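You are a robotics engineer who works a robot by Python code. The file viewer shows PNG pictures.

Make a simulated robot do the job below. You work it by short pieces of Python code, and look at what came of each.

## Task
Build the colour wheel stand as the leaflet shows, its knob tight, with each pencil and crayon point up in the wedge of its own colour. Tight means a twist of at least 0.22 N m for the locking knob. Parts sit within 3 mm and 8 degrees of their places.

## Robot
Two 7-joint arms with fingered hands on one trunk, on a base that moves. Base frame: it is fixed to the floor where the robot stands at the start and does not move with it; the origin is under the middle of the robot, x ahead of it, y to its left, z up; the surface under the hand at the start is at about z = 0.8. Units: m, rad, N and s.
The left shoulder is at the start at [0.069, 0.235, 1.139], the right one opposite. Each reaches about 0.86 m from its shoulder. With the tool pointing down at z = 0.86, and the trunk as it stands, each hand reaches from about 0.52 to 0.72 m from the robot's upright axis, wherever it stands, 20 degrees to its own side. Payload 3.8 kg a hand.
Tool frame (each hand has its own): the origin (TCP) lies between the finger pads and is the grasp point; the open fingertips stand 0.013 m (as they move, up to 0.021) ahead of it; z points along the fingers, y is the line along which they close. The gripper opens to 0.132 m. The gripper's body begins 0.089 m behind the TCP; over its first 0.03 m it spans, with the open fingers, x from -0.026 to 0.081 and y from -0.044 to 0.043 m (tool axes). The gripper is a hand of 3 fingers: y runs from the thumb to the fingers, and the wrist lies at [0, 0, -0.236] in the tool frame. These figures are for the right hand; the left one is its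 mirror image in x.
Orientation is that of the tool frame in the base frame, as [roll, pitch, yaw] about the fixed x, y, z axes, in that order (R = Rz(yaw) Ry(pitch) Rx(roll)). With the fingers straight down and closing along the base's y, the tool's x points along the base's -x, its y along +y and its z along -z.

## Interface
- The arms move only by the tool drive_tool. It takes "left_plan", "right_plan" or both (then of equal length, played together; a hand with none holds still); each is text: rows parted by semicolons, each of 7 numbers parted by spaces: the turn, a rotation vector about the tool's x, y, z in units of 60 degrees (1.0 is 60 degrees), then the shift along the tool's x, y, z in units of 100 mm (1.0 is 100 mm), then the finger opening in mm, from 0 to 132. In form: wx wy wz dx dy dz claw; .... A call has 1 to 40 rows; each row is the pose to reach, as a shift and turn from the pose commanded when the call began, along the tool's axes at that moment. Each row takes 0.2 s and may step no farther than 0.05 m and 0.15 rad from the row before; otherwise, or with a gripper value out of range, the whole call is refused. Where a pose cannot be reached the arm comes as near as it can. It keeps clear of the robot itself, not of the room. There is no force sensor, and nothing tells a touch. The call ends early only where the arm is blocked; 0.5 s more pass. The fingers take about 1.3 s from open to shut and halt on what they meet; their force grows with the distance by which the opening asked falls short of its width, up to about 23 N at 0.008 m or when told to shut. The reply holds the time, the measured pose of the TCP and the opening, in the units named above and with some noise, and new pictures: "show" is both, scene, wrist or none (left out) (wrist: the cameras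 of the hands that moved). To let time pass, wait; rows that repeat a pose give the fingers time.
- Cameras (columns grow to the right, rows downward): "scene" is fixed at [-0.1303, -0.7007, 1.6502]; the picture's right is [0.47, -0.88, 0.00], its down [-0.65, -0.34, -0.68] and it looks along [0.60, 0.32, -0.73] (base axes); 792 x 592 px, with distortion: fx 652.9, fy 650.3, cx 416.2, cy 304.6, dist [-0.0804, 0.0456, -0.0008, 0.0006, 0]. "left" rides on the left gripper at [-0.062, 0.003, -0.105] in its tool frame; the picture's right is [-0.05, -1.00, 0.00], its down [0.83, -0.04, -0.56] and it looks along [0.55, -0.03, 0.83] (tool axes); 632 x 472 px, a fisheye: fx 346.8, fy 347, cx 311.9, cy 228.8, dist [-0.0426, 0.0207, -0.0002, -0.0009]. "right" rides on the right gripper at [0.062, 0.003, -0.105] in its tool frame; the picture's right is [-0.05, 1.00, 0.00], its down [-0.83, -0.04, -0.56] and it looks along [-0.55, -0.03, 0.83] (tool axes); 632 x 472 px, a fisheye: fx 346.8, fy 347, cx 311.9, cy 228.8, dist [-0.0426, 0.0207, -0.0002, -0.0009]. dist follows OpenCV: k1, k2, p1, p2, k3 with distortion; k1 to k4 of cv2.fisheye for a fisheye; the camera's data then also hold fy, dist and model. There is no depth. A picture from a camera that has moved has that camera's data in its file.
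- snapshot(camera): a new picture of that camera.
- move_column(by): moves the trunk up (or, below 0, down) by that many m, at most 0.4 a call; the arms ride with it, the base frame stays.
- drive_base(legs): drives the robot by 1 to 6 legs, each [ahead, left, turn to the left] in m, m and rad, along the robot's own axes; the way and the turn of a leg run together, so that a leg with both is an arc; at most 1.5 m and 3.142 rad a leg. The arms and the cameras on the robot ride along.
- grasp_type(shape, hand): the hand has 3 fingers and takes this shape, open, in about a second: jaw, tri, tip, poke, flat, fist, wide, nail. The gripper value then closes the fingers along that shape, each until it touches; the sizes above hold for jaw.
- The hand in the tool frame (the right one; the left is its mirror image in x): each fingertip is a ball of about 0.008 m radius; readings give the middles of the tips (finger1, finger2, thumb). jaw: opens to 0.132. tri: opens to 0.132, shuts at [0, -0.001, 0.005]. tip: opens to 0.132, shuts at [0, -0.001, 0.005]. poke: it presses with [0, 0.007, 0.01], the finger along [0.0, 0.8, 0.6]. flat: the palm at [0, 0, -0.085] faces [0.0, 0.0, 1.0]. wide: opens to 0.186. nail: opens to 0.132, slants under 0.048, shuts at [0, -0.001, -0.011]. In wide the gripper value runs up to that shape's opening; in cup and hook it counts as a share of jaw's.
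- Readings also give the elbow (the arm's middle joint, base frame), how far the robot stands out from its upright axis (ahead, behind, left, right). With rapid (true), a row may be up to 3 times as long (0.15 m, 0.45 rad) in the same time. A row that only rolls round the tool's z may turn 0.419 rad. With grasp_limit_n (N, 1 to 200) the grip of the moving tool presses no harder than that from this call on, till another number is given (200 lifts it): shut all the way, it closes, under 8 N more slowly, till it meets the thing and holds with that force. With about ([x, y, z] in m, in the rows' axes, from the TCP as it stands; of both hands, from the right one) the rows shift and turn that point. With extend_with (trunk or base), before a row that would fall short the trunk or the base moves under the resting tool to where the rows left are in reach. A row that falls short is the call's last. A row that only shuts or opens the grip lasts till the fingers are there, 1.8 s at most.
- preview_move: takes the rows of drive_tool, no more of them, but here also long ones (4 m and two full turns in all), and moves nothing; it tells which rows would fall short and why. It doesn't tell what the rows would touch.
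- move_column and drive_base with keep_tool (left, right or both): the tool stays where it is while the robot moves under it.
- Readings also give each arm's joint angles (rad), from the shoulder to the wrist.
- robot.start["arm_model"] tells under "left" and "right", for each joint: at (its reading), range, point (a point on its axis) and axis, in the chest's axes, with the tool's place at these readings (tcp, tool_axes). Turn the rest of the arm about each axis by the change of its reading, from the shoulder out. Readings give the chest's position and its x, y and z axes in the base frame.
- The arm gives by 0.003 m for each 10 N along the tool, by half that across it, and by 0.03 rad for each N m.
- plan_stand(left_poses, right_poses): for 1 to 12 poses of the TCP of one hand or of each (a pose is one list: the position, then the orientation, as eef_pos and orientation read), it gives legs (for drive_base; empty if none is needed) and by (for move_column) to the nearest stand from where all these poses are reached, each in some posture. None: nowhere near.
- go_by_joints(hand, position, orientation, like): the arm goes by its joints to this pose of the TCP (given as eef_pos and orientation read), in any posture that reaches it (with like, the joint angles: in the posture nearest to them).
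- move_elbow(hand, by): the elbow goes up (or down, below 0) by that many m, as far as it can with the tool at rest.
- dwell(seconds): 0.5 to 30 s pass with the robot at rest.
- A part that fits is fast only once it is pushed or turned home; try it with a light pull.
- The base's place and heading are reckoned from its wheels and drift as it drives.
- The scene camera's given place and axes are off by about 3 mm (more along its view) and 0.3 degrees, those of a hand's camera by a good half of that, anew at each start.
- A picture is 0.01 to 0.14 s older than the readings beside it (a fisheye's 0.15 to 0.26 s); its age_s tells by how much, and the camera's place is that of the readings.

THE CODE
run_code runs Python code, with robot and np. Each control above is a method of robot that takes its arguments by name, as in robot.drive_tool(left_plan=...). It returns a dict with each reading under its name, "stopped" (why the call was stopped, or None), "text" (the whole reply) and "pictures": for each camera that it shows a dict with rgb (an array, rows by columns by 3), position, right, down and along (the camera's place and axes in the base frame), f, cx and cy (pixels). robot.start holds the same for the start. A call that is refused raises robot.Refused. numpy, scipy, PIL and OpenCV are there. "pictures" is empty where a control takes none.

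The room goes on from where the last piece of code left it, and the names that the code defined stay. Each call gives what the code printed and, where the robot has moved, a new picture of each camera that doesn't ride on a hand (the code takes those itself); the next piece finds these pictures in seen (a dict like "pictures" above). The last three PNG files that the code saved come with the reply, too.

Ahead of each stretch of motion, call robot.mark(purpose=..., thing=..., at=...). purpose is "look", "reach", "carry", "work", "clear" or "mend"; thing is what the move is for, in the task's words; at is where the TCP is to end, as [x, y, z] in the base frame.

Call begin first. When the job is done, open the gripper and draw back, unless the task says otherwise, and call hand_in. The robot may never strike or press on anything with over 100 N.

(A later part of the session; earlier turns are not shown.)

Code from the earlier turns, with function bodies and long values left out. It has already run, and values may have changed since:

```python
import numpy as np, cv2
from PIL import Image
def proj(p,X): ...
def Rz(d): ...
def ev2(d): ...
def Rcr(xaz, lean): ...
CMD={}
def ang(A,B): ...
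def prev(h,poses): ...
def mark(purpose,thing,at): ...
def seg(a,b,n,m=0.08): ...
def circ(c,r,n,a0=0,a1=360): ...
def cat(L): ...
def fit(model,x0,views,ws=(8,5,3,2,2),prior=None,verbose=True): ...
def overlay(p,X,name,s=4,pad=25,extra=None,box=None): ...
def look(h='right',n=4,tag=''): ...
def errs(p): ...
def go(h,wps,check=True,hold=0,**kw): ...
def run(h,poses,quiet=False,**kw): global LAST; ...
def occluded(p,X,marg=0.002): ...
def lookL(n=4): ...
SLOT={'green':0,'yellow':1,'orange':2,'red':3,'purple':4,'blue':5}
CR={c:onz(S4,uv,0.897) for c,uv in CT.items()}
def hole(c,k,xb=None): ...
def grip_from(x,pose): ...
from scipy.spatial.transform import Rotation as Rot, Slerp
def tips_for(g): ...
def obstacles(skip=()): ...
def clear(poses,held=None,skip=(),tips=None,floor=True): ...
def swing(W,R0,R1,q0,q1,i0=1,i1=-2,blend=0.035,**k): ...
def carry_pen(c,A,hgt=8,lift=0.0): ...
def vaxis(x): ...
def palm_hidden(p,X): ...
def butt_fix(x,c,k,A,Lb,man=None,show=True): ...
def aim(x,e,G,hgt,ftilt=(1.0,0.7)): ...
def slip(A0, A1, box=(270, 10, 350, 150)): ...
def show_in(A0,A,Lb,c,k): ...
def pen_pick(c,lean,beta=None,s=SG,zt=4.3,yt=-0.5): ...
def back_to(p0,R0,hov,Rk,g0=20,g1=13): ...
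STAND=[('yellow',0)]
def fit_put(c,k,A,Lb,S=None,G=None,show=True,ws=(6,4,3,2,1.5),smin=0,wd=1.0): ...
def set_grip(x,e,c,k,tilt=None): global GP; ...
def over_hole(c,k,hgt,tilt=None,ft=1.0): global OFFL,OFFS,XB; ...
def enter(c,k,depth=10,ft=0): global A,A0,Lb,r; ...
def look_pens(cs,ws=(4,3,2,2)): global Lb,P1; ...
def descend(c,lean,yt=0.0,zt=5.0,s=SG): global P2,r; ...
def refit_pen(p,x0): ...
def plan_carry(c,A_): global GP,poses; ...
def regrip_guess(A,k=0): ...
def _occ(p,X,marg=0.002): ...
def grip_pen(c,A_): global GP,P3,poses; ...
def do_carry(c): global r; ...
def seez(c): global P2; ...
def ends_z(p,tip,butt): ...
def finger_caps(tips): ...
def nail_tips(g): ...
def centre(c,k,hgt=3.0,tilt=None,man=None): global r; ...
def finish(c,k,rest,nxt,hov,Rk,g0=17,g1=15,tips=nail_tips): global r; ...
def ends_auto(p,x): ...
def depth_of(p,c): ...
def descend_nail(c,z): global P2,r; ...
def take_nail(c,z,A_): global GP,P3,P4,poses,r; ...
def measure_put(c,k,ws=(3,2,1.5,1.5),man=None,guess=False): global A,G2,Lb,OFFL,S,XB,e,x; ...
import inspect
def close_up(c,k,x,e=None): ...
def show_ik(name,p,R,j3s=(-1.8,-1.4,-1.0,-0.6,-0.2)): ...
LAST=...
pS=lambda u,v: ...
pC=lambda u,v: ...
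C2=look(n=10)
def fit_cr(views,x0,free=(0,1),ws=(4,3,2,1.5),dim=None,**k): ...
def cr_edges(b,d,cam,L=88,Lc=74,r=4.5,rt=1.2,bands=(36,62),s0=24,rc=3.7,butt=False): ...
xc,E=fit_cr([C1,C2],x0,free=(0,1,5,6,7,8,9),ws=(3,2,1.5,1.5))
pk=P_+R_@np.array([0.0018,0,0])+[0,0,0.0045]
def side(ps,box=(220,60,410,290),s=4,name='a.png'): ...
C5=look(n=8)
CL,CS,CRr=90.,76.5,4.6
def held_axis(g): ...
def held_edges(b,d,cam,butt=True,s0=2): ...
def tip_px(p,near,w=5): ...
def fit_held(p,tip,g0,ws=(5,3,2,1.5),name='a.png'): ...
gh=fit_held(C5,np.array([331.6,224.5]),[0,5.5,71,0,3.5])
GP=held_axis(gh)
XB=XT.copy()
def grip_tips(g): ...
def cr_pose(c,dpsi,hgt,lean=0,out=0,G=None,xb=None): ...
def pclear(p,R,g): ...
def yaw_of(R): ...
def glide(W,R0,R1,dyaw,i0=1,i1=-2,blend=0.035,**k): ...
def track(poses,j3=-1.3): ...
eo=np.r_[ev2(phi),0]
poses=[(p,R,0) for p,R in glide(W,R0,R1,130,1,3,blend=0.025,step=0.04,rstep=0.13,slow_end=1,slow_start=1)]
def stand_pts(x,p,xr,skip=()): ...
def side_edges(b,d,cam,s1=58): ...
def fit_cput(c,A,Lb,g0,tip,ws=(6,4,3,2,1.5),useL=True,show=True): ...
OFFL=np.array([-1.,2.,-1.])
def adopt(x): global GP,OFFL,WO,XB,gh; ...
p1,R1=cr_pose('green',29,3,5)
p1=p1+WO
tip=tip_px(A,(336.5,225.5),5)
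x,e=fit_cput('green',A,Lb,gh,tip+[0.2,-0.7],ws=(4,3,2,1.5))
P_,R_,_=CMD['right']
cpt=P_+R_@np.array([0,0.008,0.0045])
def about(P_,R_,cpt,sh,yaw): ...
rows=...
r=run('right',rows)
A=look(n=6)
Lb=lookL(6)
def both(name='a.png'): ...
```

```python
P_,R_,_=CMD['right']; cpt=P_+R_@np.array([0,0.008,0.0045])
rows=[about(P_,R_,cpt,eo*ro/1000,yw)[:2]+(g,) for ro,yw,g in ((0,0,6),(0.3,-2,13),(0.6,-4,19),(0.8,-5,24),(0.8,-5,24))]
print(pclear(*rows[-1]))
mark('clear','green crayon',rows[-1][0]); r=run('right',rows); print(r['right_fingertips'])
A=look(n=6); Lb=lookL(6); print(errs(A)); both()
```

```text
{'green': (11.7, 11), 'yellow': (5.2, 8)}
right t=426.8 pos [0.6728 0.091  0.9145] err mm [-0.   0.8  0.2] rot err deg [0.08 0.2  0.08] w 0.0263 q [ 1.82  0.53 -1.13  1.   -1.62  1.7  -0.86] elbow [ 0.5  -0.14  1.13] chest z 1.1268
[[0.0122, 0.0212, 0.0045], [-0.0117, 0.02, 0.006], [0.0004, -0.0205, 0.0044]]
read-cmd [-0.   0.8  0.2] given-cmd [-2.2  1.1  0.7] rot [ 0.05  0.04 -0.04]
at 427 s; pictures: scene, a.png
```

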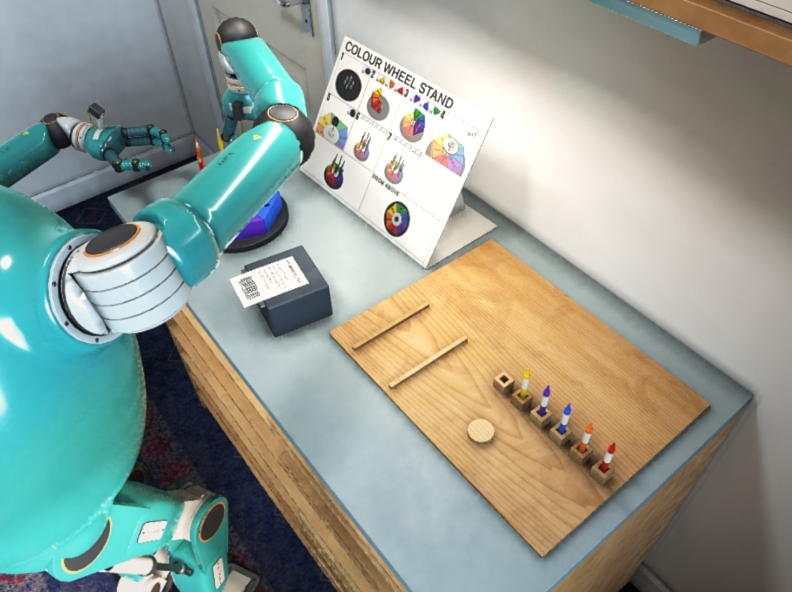

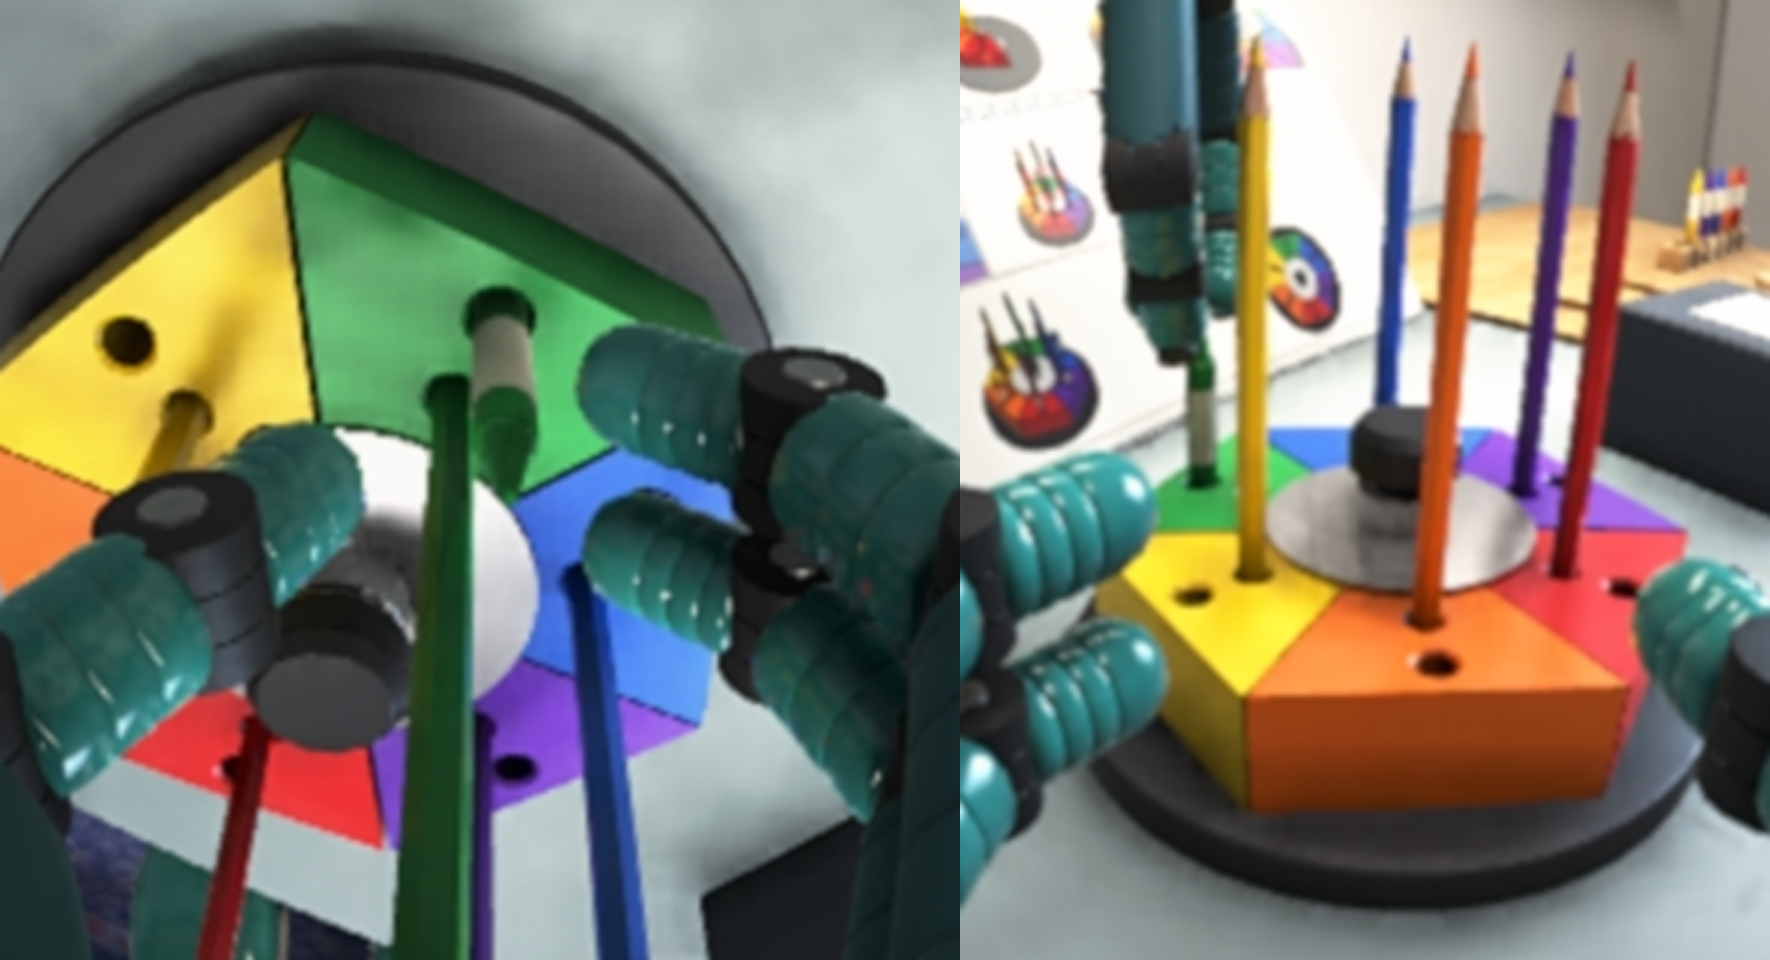

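```python
STAND.append(('green',1)); XB=np.array([606.0,99.8,818.4,-13.1])
CRh={c:np.array(v[:2])+[-0.0029,-0.0009] for c,v in CR.items()}
RK=Rcr(247.5,0); YC=0.0048; ZG=0.8843
def pick_pose(c): return np.r_[CRh[c],ZG]-RK@np.array([0,YC,0])
def leave_and_reach(cn,vias,dyaw,i0=1,go_=True):
    global r,poses
    p0,R0,g=CMD['right']; pk=pick_pose(cn); ex=np.r_[R0[:2,0],0]; ex/=np.linalg.norm(ex)
    W=[p0]+vias(p0,ex); W+=[np.r_[pk[:2]*0.85+W[-1][:2]*0.15,0.955],pk+[0,0,0.04],pk]
    L=glide(W,R0,RK,dyaw,i0,len(W)-3,blend=0.02,step=0.046,rstep=0.14,slow_end=1,slow_start=1)
    poses=[(p,R,g if i<len(L)//2 else 28) for i,(p,R) in enumerate(L)]
    cl=clear(poses,skip=[('src',cn)]); print(cl); track(poses); ok=prev('right',poses)
    if go_ and ok and min(v[0] for v in cl.values())>=1:
        mark('reach',cn+' crayon',pk); r=run('right',poses+[poses[-1]]); return True
def look_crayon(c):
    global C2,xc,off
    C2=look(n=8); print(errs(C2),LAST['right_fingertips'])
    x0=np.r_[CRh[c]*1000,811,0,0,CRr,CS,43.5,68.7,CL]
    xc,E=fit_cr([C2],x0,free=(0,1),ws=(8,5,3,2,1.5),s0=30); xc,E=fit_cr([C2],xc,free=(0,1,7,8),ws=(2,1.5),s0=30); b,d=vaxis(xc[:5]); P_,R_,_=CMD['right']
    off=R_.T@(b+d*69-P_*1000); print(xc.round(1),'in tool',off.round(2)); overlay(C2,E[0],'a.png',4,box=(220,70,420,290))
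if leave_and_reach('yellow',lambda p,ex:[p+ex*0.012+eo*0.012+[0,0,0.022],np.array([0.712,0.03,0.96]),np.array([0.66,-0.10,0.965])],-130): look_crayon('yellow')
```

```text
{'yellow0': (12, 0, 8), 'green0': (16, 0, 6), 'green1': (8, 0, 3), 'cr_purple': (19, 22, 0)}
j range [ 0.9   0.55 -1.3   0.94 -1.47  1.   -0.89] [ 1.94  2.19 -1.3   1.85 -0.9   1.66  0.35] largest step 0.48
24 rows: every row is in reach
right t=432.0 pos [ 0.4553 -0.5771  0.8838] err mm [ 2.4 -0.8 -0.5] rot err deg [ 0.12 -0.15  0.03] w 0.0286 q [ 1.1   2.14 -1.44  1.52 -0.97  1.04  0.06] elbow [ 0.21 -0.47  1.26] chest z 1.1271
read-cmd [ 2.4 -0.8 -0.5] given-cmd [ 0.7  0.3 -0.6] rot [ 0.09 -0.17  0.02] [[0.0122, 0.0212, 0.0045], [-0.0126, 0.0214, 0.0047], [-0.0002, -0.0233, 0.0035]]
  fit n=60 med|r|=0.24 px, >1px: 4
  fit n=60 med|r|=0.19 px, >1px: 4
[ 447.6 -573.5  811.     0.     0.     4.6   76.5   43.7   68.1   90. ] in tool [-0.62  5.93  4.3 ]
at 432 s; pictures: scene, a.png
```

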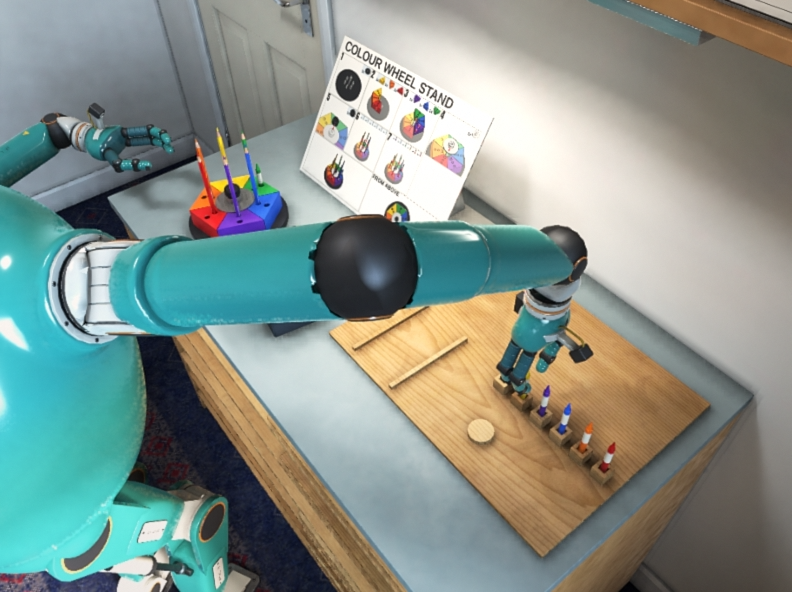

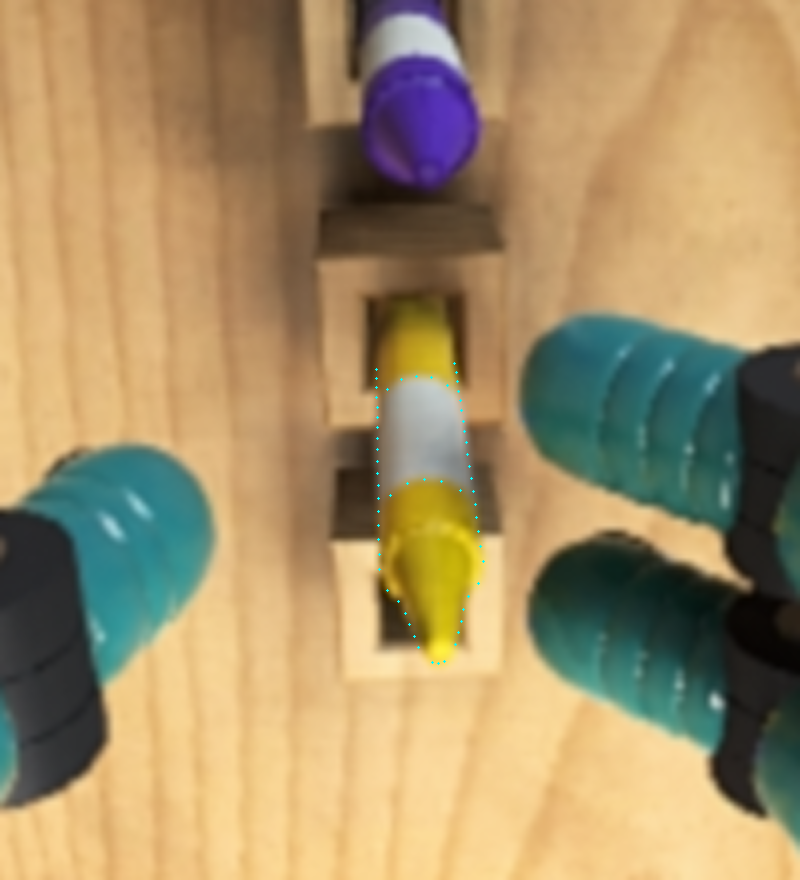

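```python
def take_cr(c,lim=4):
    global r,C5,gh,GP,pk
    P_,R_,g=CMD['right']; sh=np.array([off[0] if abs(off[0])>0.9 else 0,off[1]-5.2 if abs(off[1]-5.2)>1 else 0,0])/1000; pk=P_+R_@sh
    mark('reach',c+' crayon',pk); r=run('right',([(pk,R_,g-8)] if sh.any() else [])+[(pk,R_,0)],grasp_limit_n=lim,quiet=True); print(r['right_fingertips'])
    mark('carry',c+' crayon',pk+[0,0,0.028]); r=run('right',[(pk+[0,0,h_/1000],R_,0) for h_ in (2,6,12,18,24,27,28,28)]); print(r['right_fingertips'])
    C5=look(n=6); side([C2,C5],name='c.png')
take_cr('yellow')
```

```text
[[0.0125, 0.0054, 0.0044], [-0.0124, 0.0117, 0.0055], [0.0009, -0.0065, 0.0034]]
right t=435.6 pos [ 0.453  -0.5761  0.9116] err mm [ 0.1  0.2 -0.7] rot err deg [ 0.12 -0.15  0.03] w 0.0001 q [ 1.16  2.18 -1.43  1.53 -0.99  1.12  0.07] elbow [ 0.2  -0.47  1.27] chest z 1.1267
[[0.0121, 0.0062, 0.0059], [-0.0119, 0.0072, 0.0051], [0.0, -0.0038, 0.0039]]
at 436 s; pictures: scene, c.png
```

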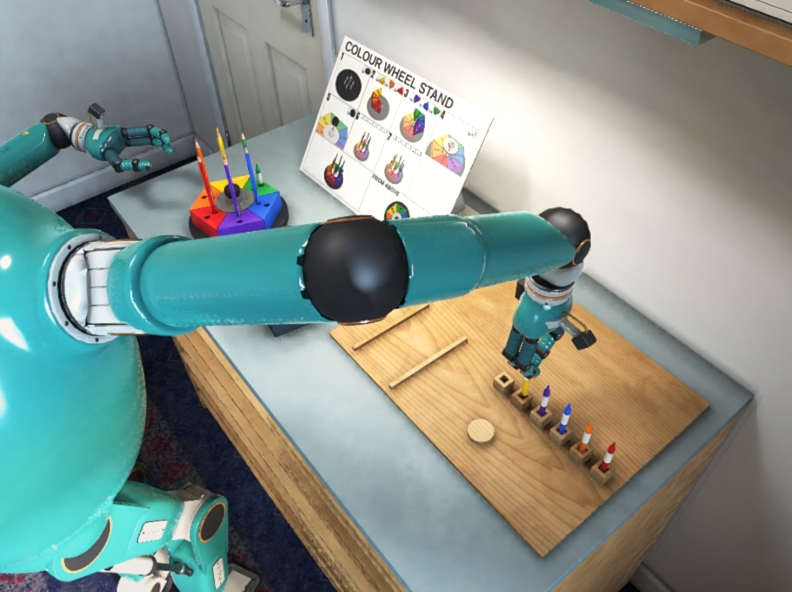

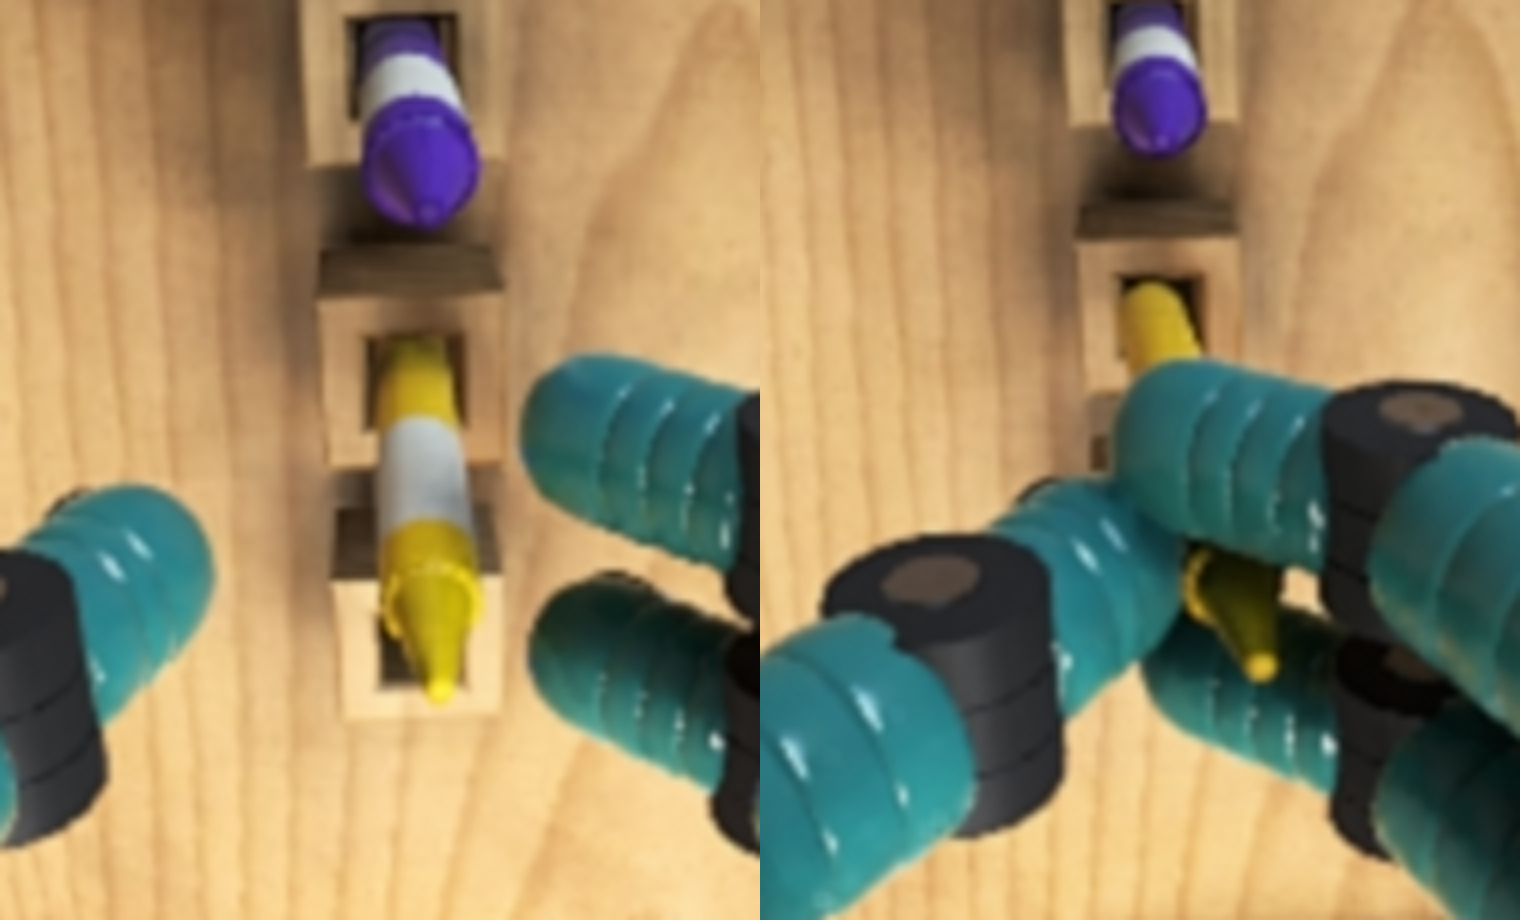

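```python
def plan_carry(c,tipguess,vias,dyaw,i1=None,dpsi=30):
    global gh,GP,poses
    tip=tip_px(C5,tipguess,2)+[0.2,-0.7]; print('tip',tip)
    gh=fit_held(C5,tip,[0,(tip[0]-331.6)*0.27+6,70,0.4,3+(tip[0]-331.6)*0.2],ws=(7,5,3,2,1.5)); print(gh.round(2))
    g2=gh.copy(); g2[4]=min(g2[4],2.5); GP=held_axis(g2)
    p0,R0,_=CMD['right']; p1,R1=cr_pose(c,dpsi,8,5,4); e_=np.r_[ev2(XB[3]+60*SLOT[c]),0]; V_=vias(p1,e_)
    W=[p0,p0+[0,0,0.02],np.r_[p0[:2]*0.85+V_[0][:2]*0.15,0.985]]+V_+[p1]
    poses=[(p,R,0) for p,R in glide(W,R0,R1,dyaw,1,i1 or len(W)-2,blend=0.022,step=0.043,rstep=0.135,slow_end=1,slow_start=1)]
    cl=clear(poses,held=GP+(0.088,),tips=grip_tips,skip=[('src',c)]); print(cl); track(poses); print([pclear(p,R,0) for p,R,g in poses[-6:]])
    return prev('right',poses) and min(v[0] for v in cl.values())>=1
cen=lambda r_,az,z:np.r_[XB[:2]/1000+r_*ev2(az),z]
plan_carry('yellow',(344.5,226.3),lambda p1,e_:[cen(0.11,-45,1.035),cen(0.078,0,1.038),np.r_[(p1+e_*0.004)[:2],1.03]],190)
```

```text
tip [345.2 225.3]
  fit n=21 med|r|=0.46 px, >1px: 3
[ 0.    9.76 71.38 -0.11  5.33]
{'yellow0': (3, 30, 3), 'orange0': (11, 30, 8), 'green0': (24, 24, 13), 'cr_purple': (22, 0, 0), 'stand': (8, 30, 13), 'board': (34, 0, 13)}
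j range [ 0.99  0.36 -1.3   0.74 -1.53  1.11 -1.86] [ 2.14  2.21 -1.3   1.85 -0.92  1.82  0.04] largest step 0.44
[{}, {}, {'yellow': (5.8, 3)}, {'yellow': (4.1, 3)}, {'yellow': (3.5, 3)}, {'yellow': (3.3, 3), 'orange': (14.2, 8)}]
31 rows: every row is in reach
at 436 s; pictures: scene, a.png
```

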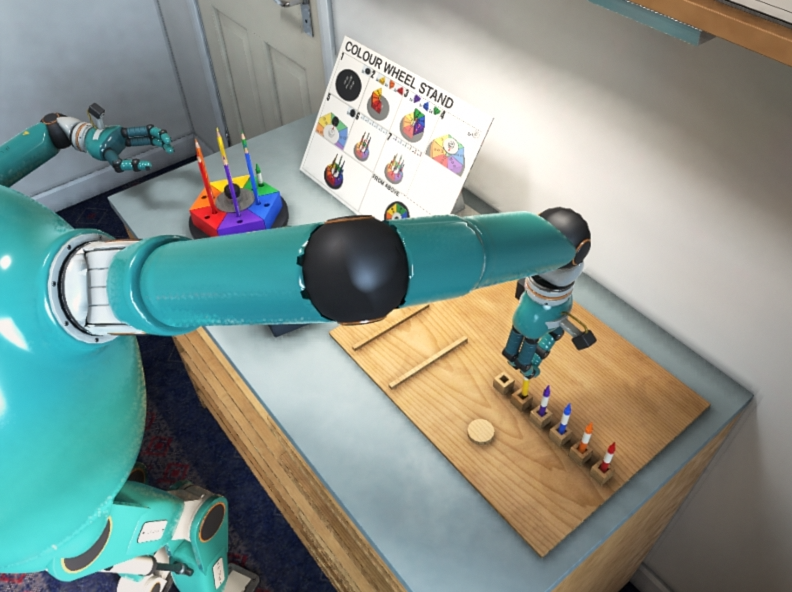

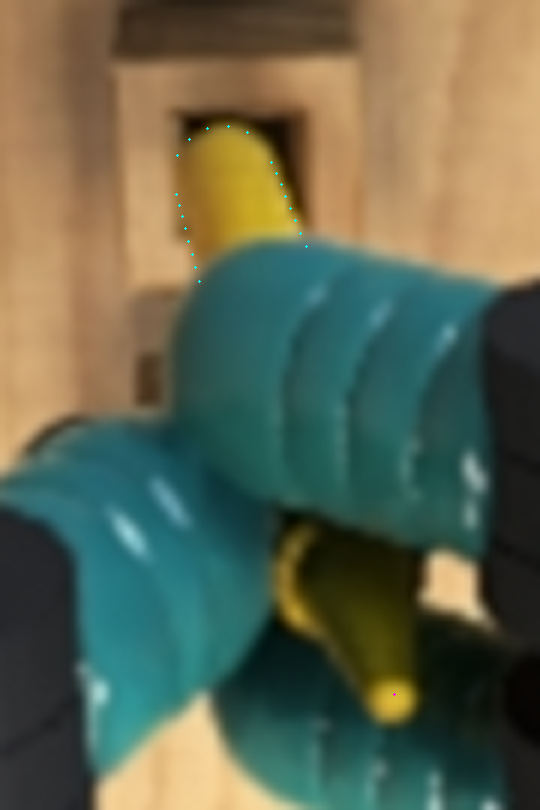

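```python
def grip_tips(g):
    return [list(t) for t in GT] if g<=0 else tips_for(g)
GT=LAST['right_fingertips']
def carry_cr(c):
    global r,A,Lb,GT
    mark('carry',c+' crayon',poses[-1][0]); r=run('right',poses+[poses[-1]]*2); GT=r['right_fingertips']; print(GT)
    A=look(n=8); Lb=lookL(8); print(errs(A)); both()
if plan_carry('yellow',(344.5,226.3),lambda p1,e_:[cen(0.11,-45,1.03),cen(0.082,0,1.035),np.r_[(p1+e_*0.009)[:2],1.025]],190): carry_cr('yellow')
```

```text
tip [345.2 225.3]
  fit n=21 med|r|=0.46 px, >1px: 3
[ 0.    9.76 71.38 -0.11  5.33]
{'yellow0': (5, 30, 3), 'orange0': (11, 30, 8), 'green0': (28, 24, 13), 'cr_purple': (21, 0, 0), 'stand': (8, 30, 13), 'board': (34, 0, 13)}
j range [ 0.99  0.34 -1.3   0.7  -1.53  1.11 -1.87] [ 2.14  2.21 -1.3   1.85 -0.92  1.82  0.04] largest step 0.44
[{}, {}, {'yellow': (9.7, 3)}, {'yellow': (7.0, 3)}, {'yellow': (5.7, 3)}, {'yellow': (5.2, 3), 'orange': (14.2, 8)}]
31 rows: every row is in reach
right t=442.3 pos [0.6497 0.1598 0.9385] err mm [0.7 1.4 0.2] rot err deg [ 0.11 -0.42 -0.02] w 0.0001 q [ 1.99  0.35 -1.3   0.87 -1.55  1.68 -1.83] elbow [ 0.48 -0.07  1.16] chest z 1.1276
[[0.0121, 0.0062, 0.0059], [-0.0119, 0.0072, 0.0051], [0.0002, -0.0026, 0.0031]]
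read-cmd [0.7 1.4 0.2] given-cmd [-0.6  1.8  0.6] rot [ 0.06 -0.27 -0.08]
at 442 s; pictures: scene, a.png
```

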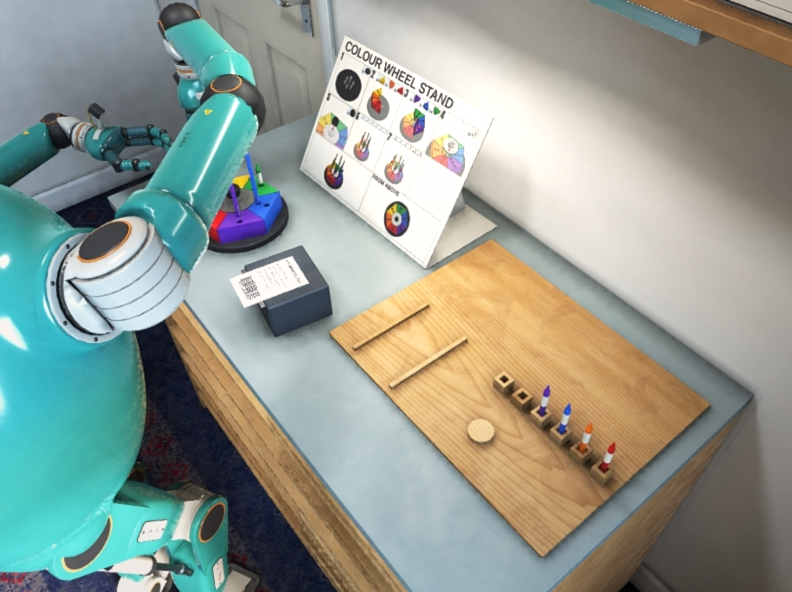

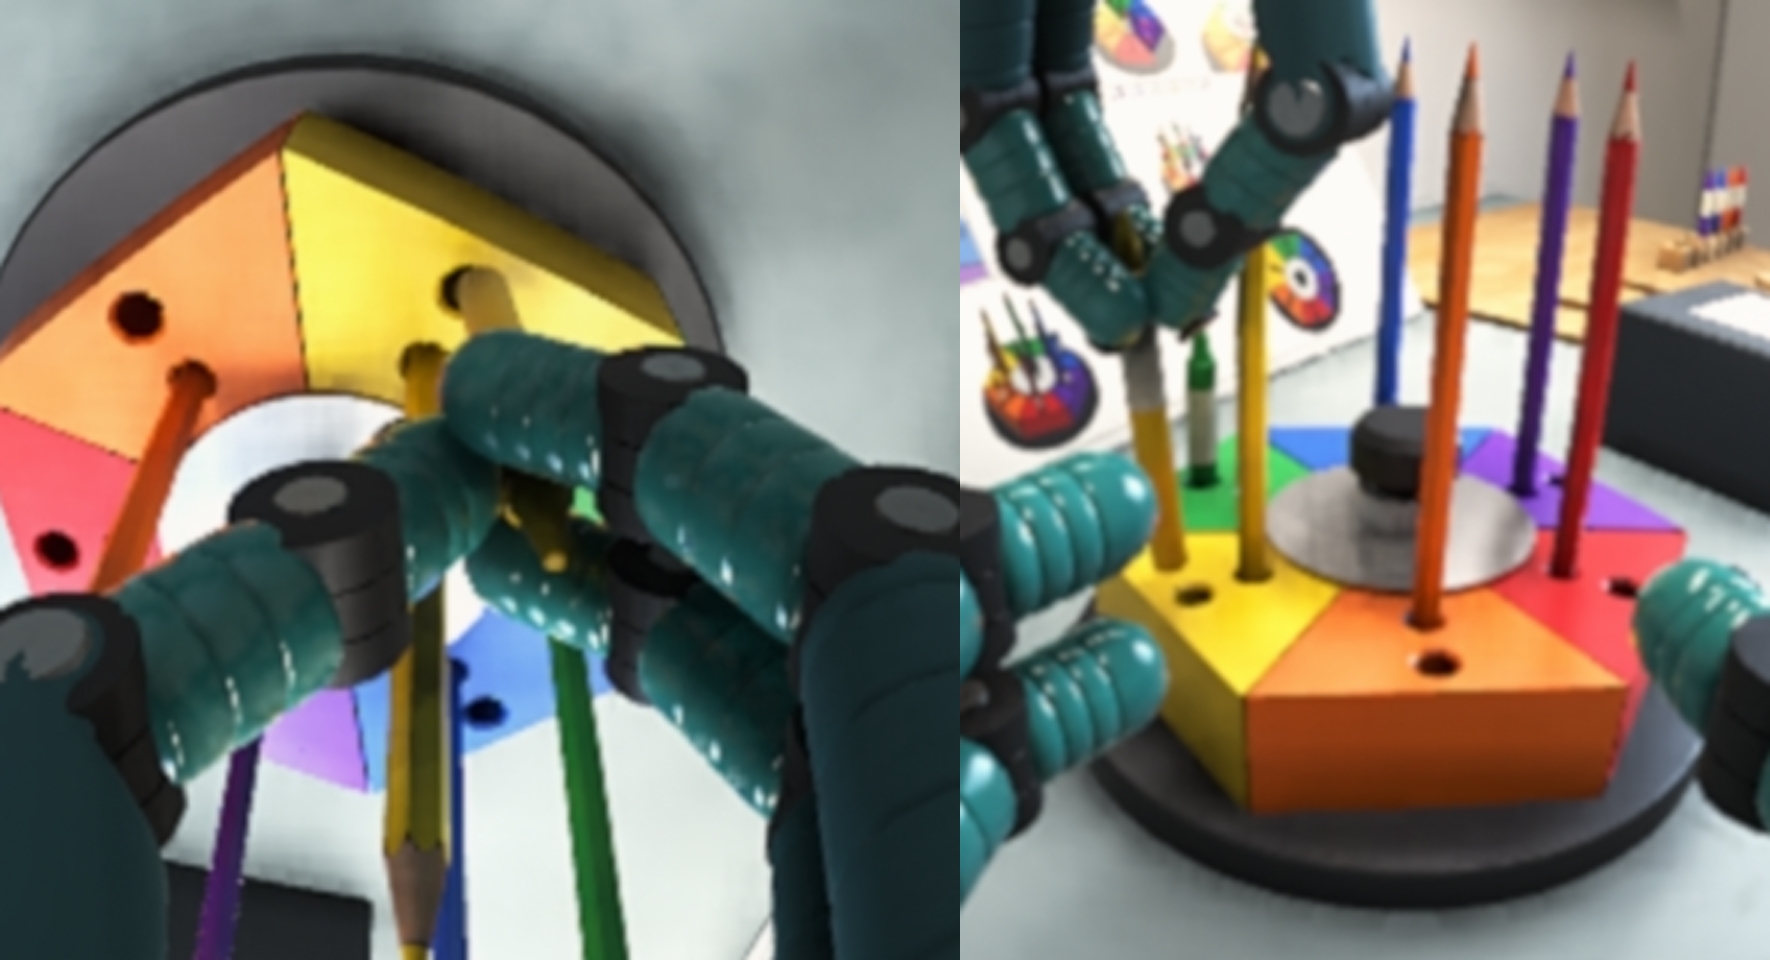

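```python
tip=tip_px(A,(344.3,226.3),2)+[0.2,-0.7]; print(tip)
g0=gh.copy(); g0[4]=4.0
x,e=fit_cput('yellow',A,Lb,g0,tip,ws=(6,4,3,2,1.5))
```

```text
[344.2 226.3]
  fit n=341 med|r|=0.24 px, >1px: 26
grip [-0.22  9.96 72.17 -2.22  3.98] stand [604.19 101.44 819.56 -13.56] offL [-0.72  1.89 -2.69 -0.1   0.4 ] wedge [-0.2  -0.21]
butt-hole [3.24 4.54 6.03] radial,tangential [5.52 0.78] lean out,tang [ 3.93 -2.3 ]
at 442 s; pictures: b.png
```

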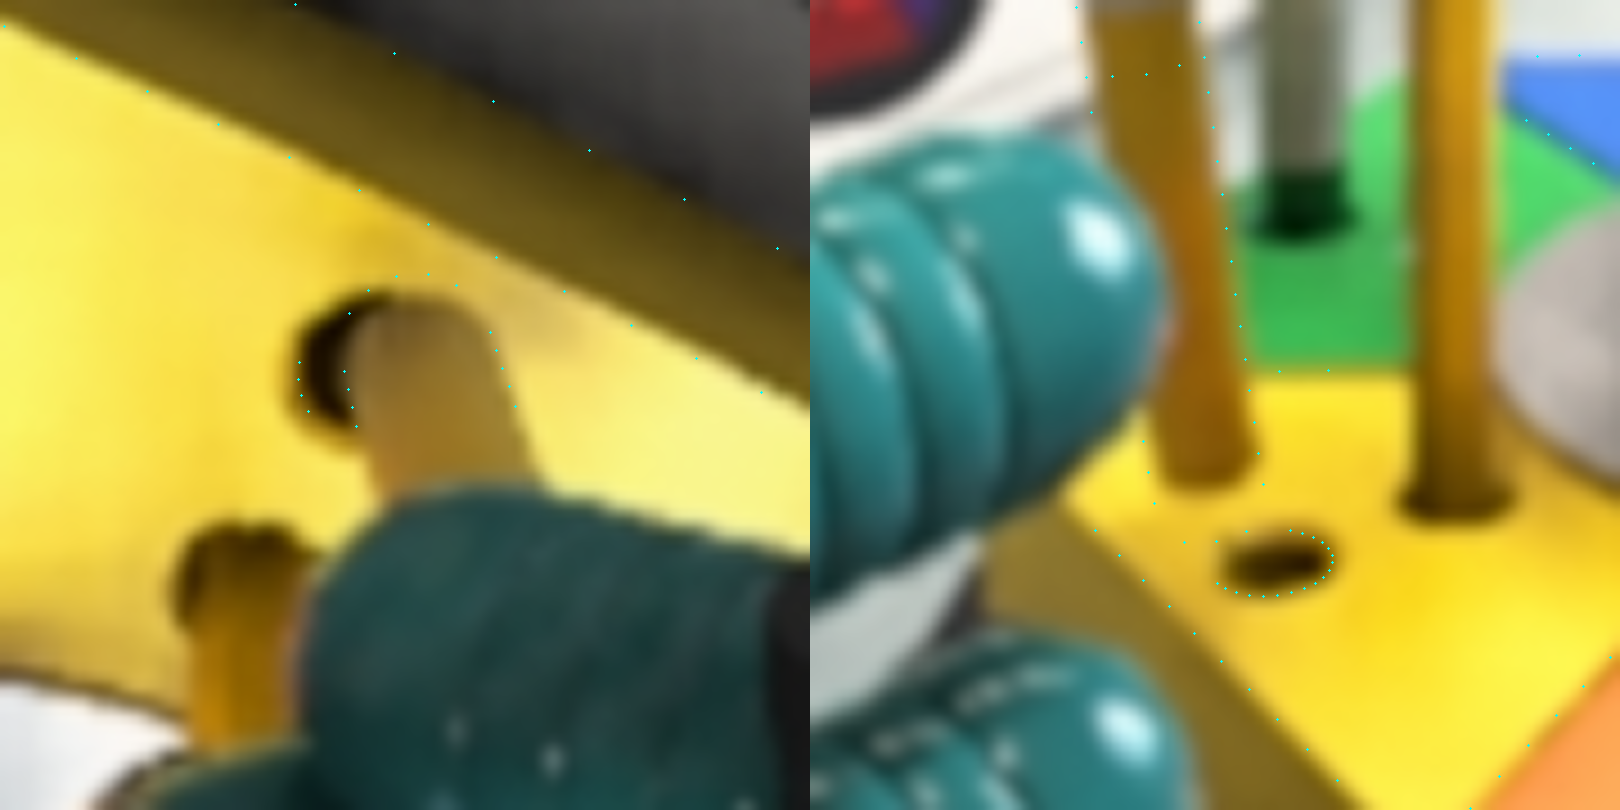

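```python
src=inspect.getsource(fit_cput).replace("x[0]*1.5","(x[0]-1.3)*1.0"); exec(src)
exec(inspect.getsource(side_edges).replace("(0,41.5)","(0,43)"))
XB=x[5:9].copy(); OFFL=x[9:12].copy()
x,e=fit_cput('yellow',A,Lb,[1.3,10,68.5,0,4.0],tip,ws=(4,3,2,1.5))
```

```text
fit n=351 med|r|=0.26 px, >1px: 23
grip [ 1.95  9.46 67.89 -0.28  3.53] stand [604.31 101.5  819.57 -13.5 ] offL [-1.05  1.88 -2.7  -0.01  0.26] wedge [-0.3   0.12]
butt-hole [ 3.6   4.09 10.2 ] radial,tangential [5.44 0.2 ] lean out,tang [ 5.37 -0.94]
at 442 s; pictures: b.png
```

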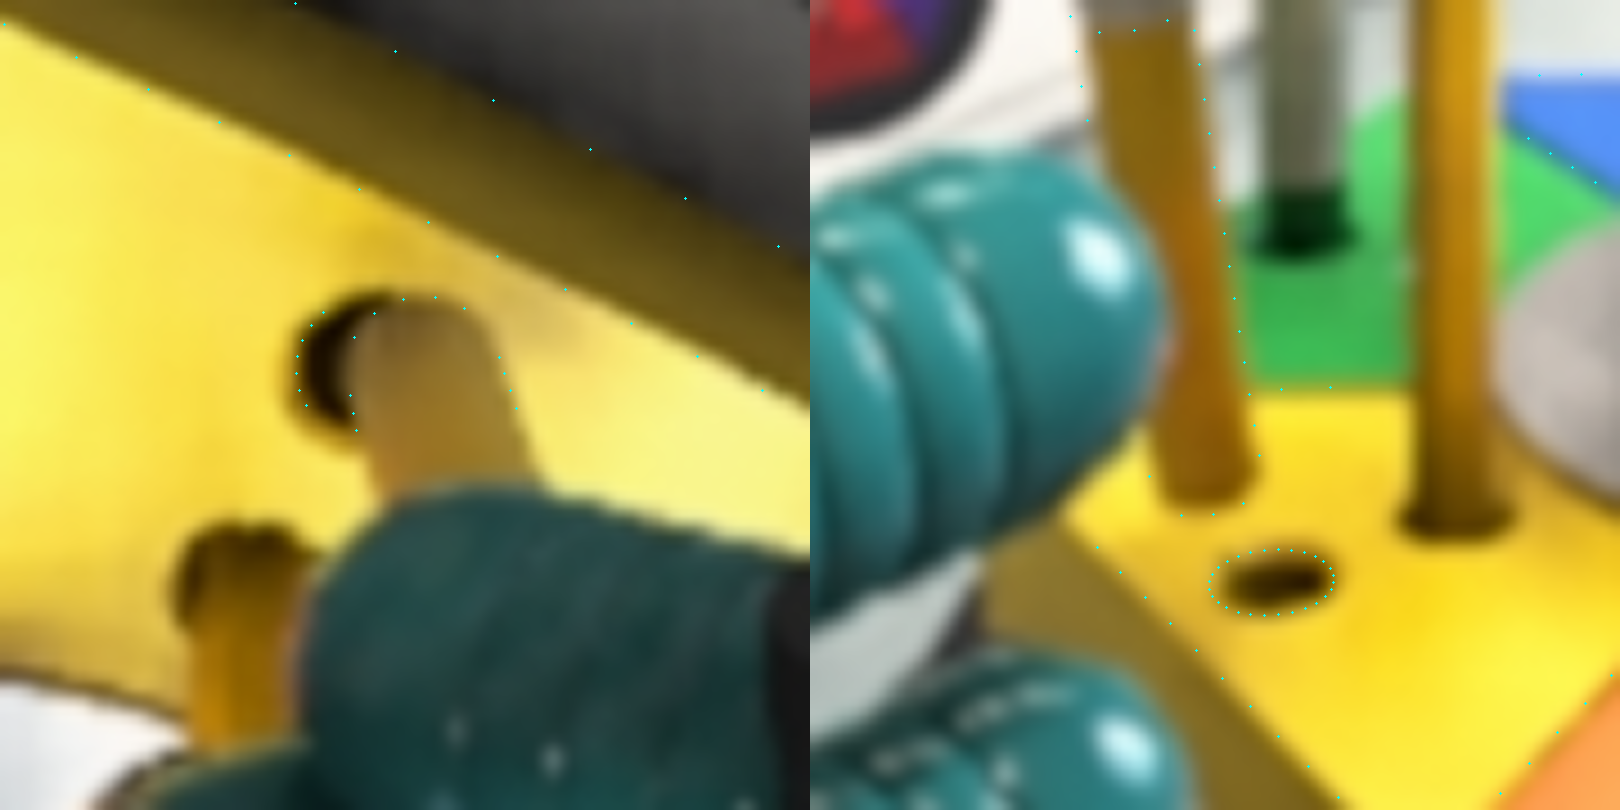

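```python
def centre_cr(c,dpsi=30,useL=True):
    global r,A,Lb,x,e,GT
    adopt(x); p1,R1=cr_pose(c,dpsi,3,5); p1=p1+WO*0.5; print(pclear(p1,R1,0), ang(CMD['right'][1],R1))
    mark('carry',c+' crayon',p1)
    r=go('right',[(p1+[0,0,0.003],R1,0),(p1,R1,0)],step=0.005,rstep=0.03,blend=0.002,ease=False,hold=2); GT=r['right_fingertips']; print(GT)
    A=look(n=6); Lb=lookL(6); print(errs(A)); t2=tip_px(A,tip,3)+[0.2,-0.7]; print(t2,tip)
    x,e=fit_cput(c,A,Lb,gh,t2,ws=(3,2,1.5),useL=useL); both()
centre_cr('yellow')
```

```text
{'yellow': (-0.1, 3), 'orange': (6.9, 8)} 0.018997680958065078
right t=443.4 pos [0.645  0.1548 0.9314] err mm [0.6 0.1 0.4] rot err deg [0.21 0.03 0.18] w 0.0001 q [ 1.97  0.38 -1.3   0.94 -1.56  1.67 -1.79] elbow [ 0.49 -0.08  1.16] chest z 1.1276
[[0.0121, 0.0062, 0.0059], [-0.0119, 0.0072, 0.0051], [0.0002, -0.0026, 0.0031]]
read-cmd [0.6 0.1 0.4] given-cmd [1.4 0.9 1. ] rot [0.19 0.08 0.14]
[344.2 226.3] [344.2 226.3]
  fit n=341 med|r|=0.23 px, >1px: 29
grip [ 1.87  9.47 68.   -0.23  3.56] stand [604.02 101.54 819.37 -13.78] offL [-0.9   1.86 -2.49 -0.03  0.42] wedge [-0.3  -0.35]
butt-hole [0.15 0.44 3.12] radial,tangential [0.42 0.2 ] lean out,tang [5.05 0.03]
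at 443 s; pictures: scene, b.png, a.png
```

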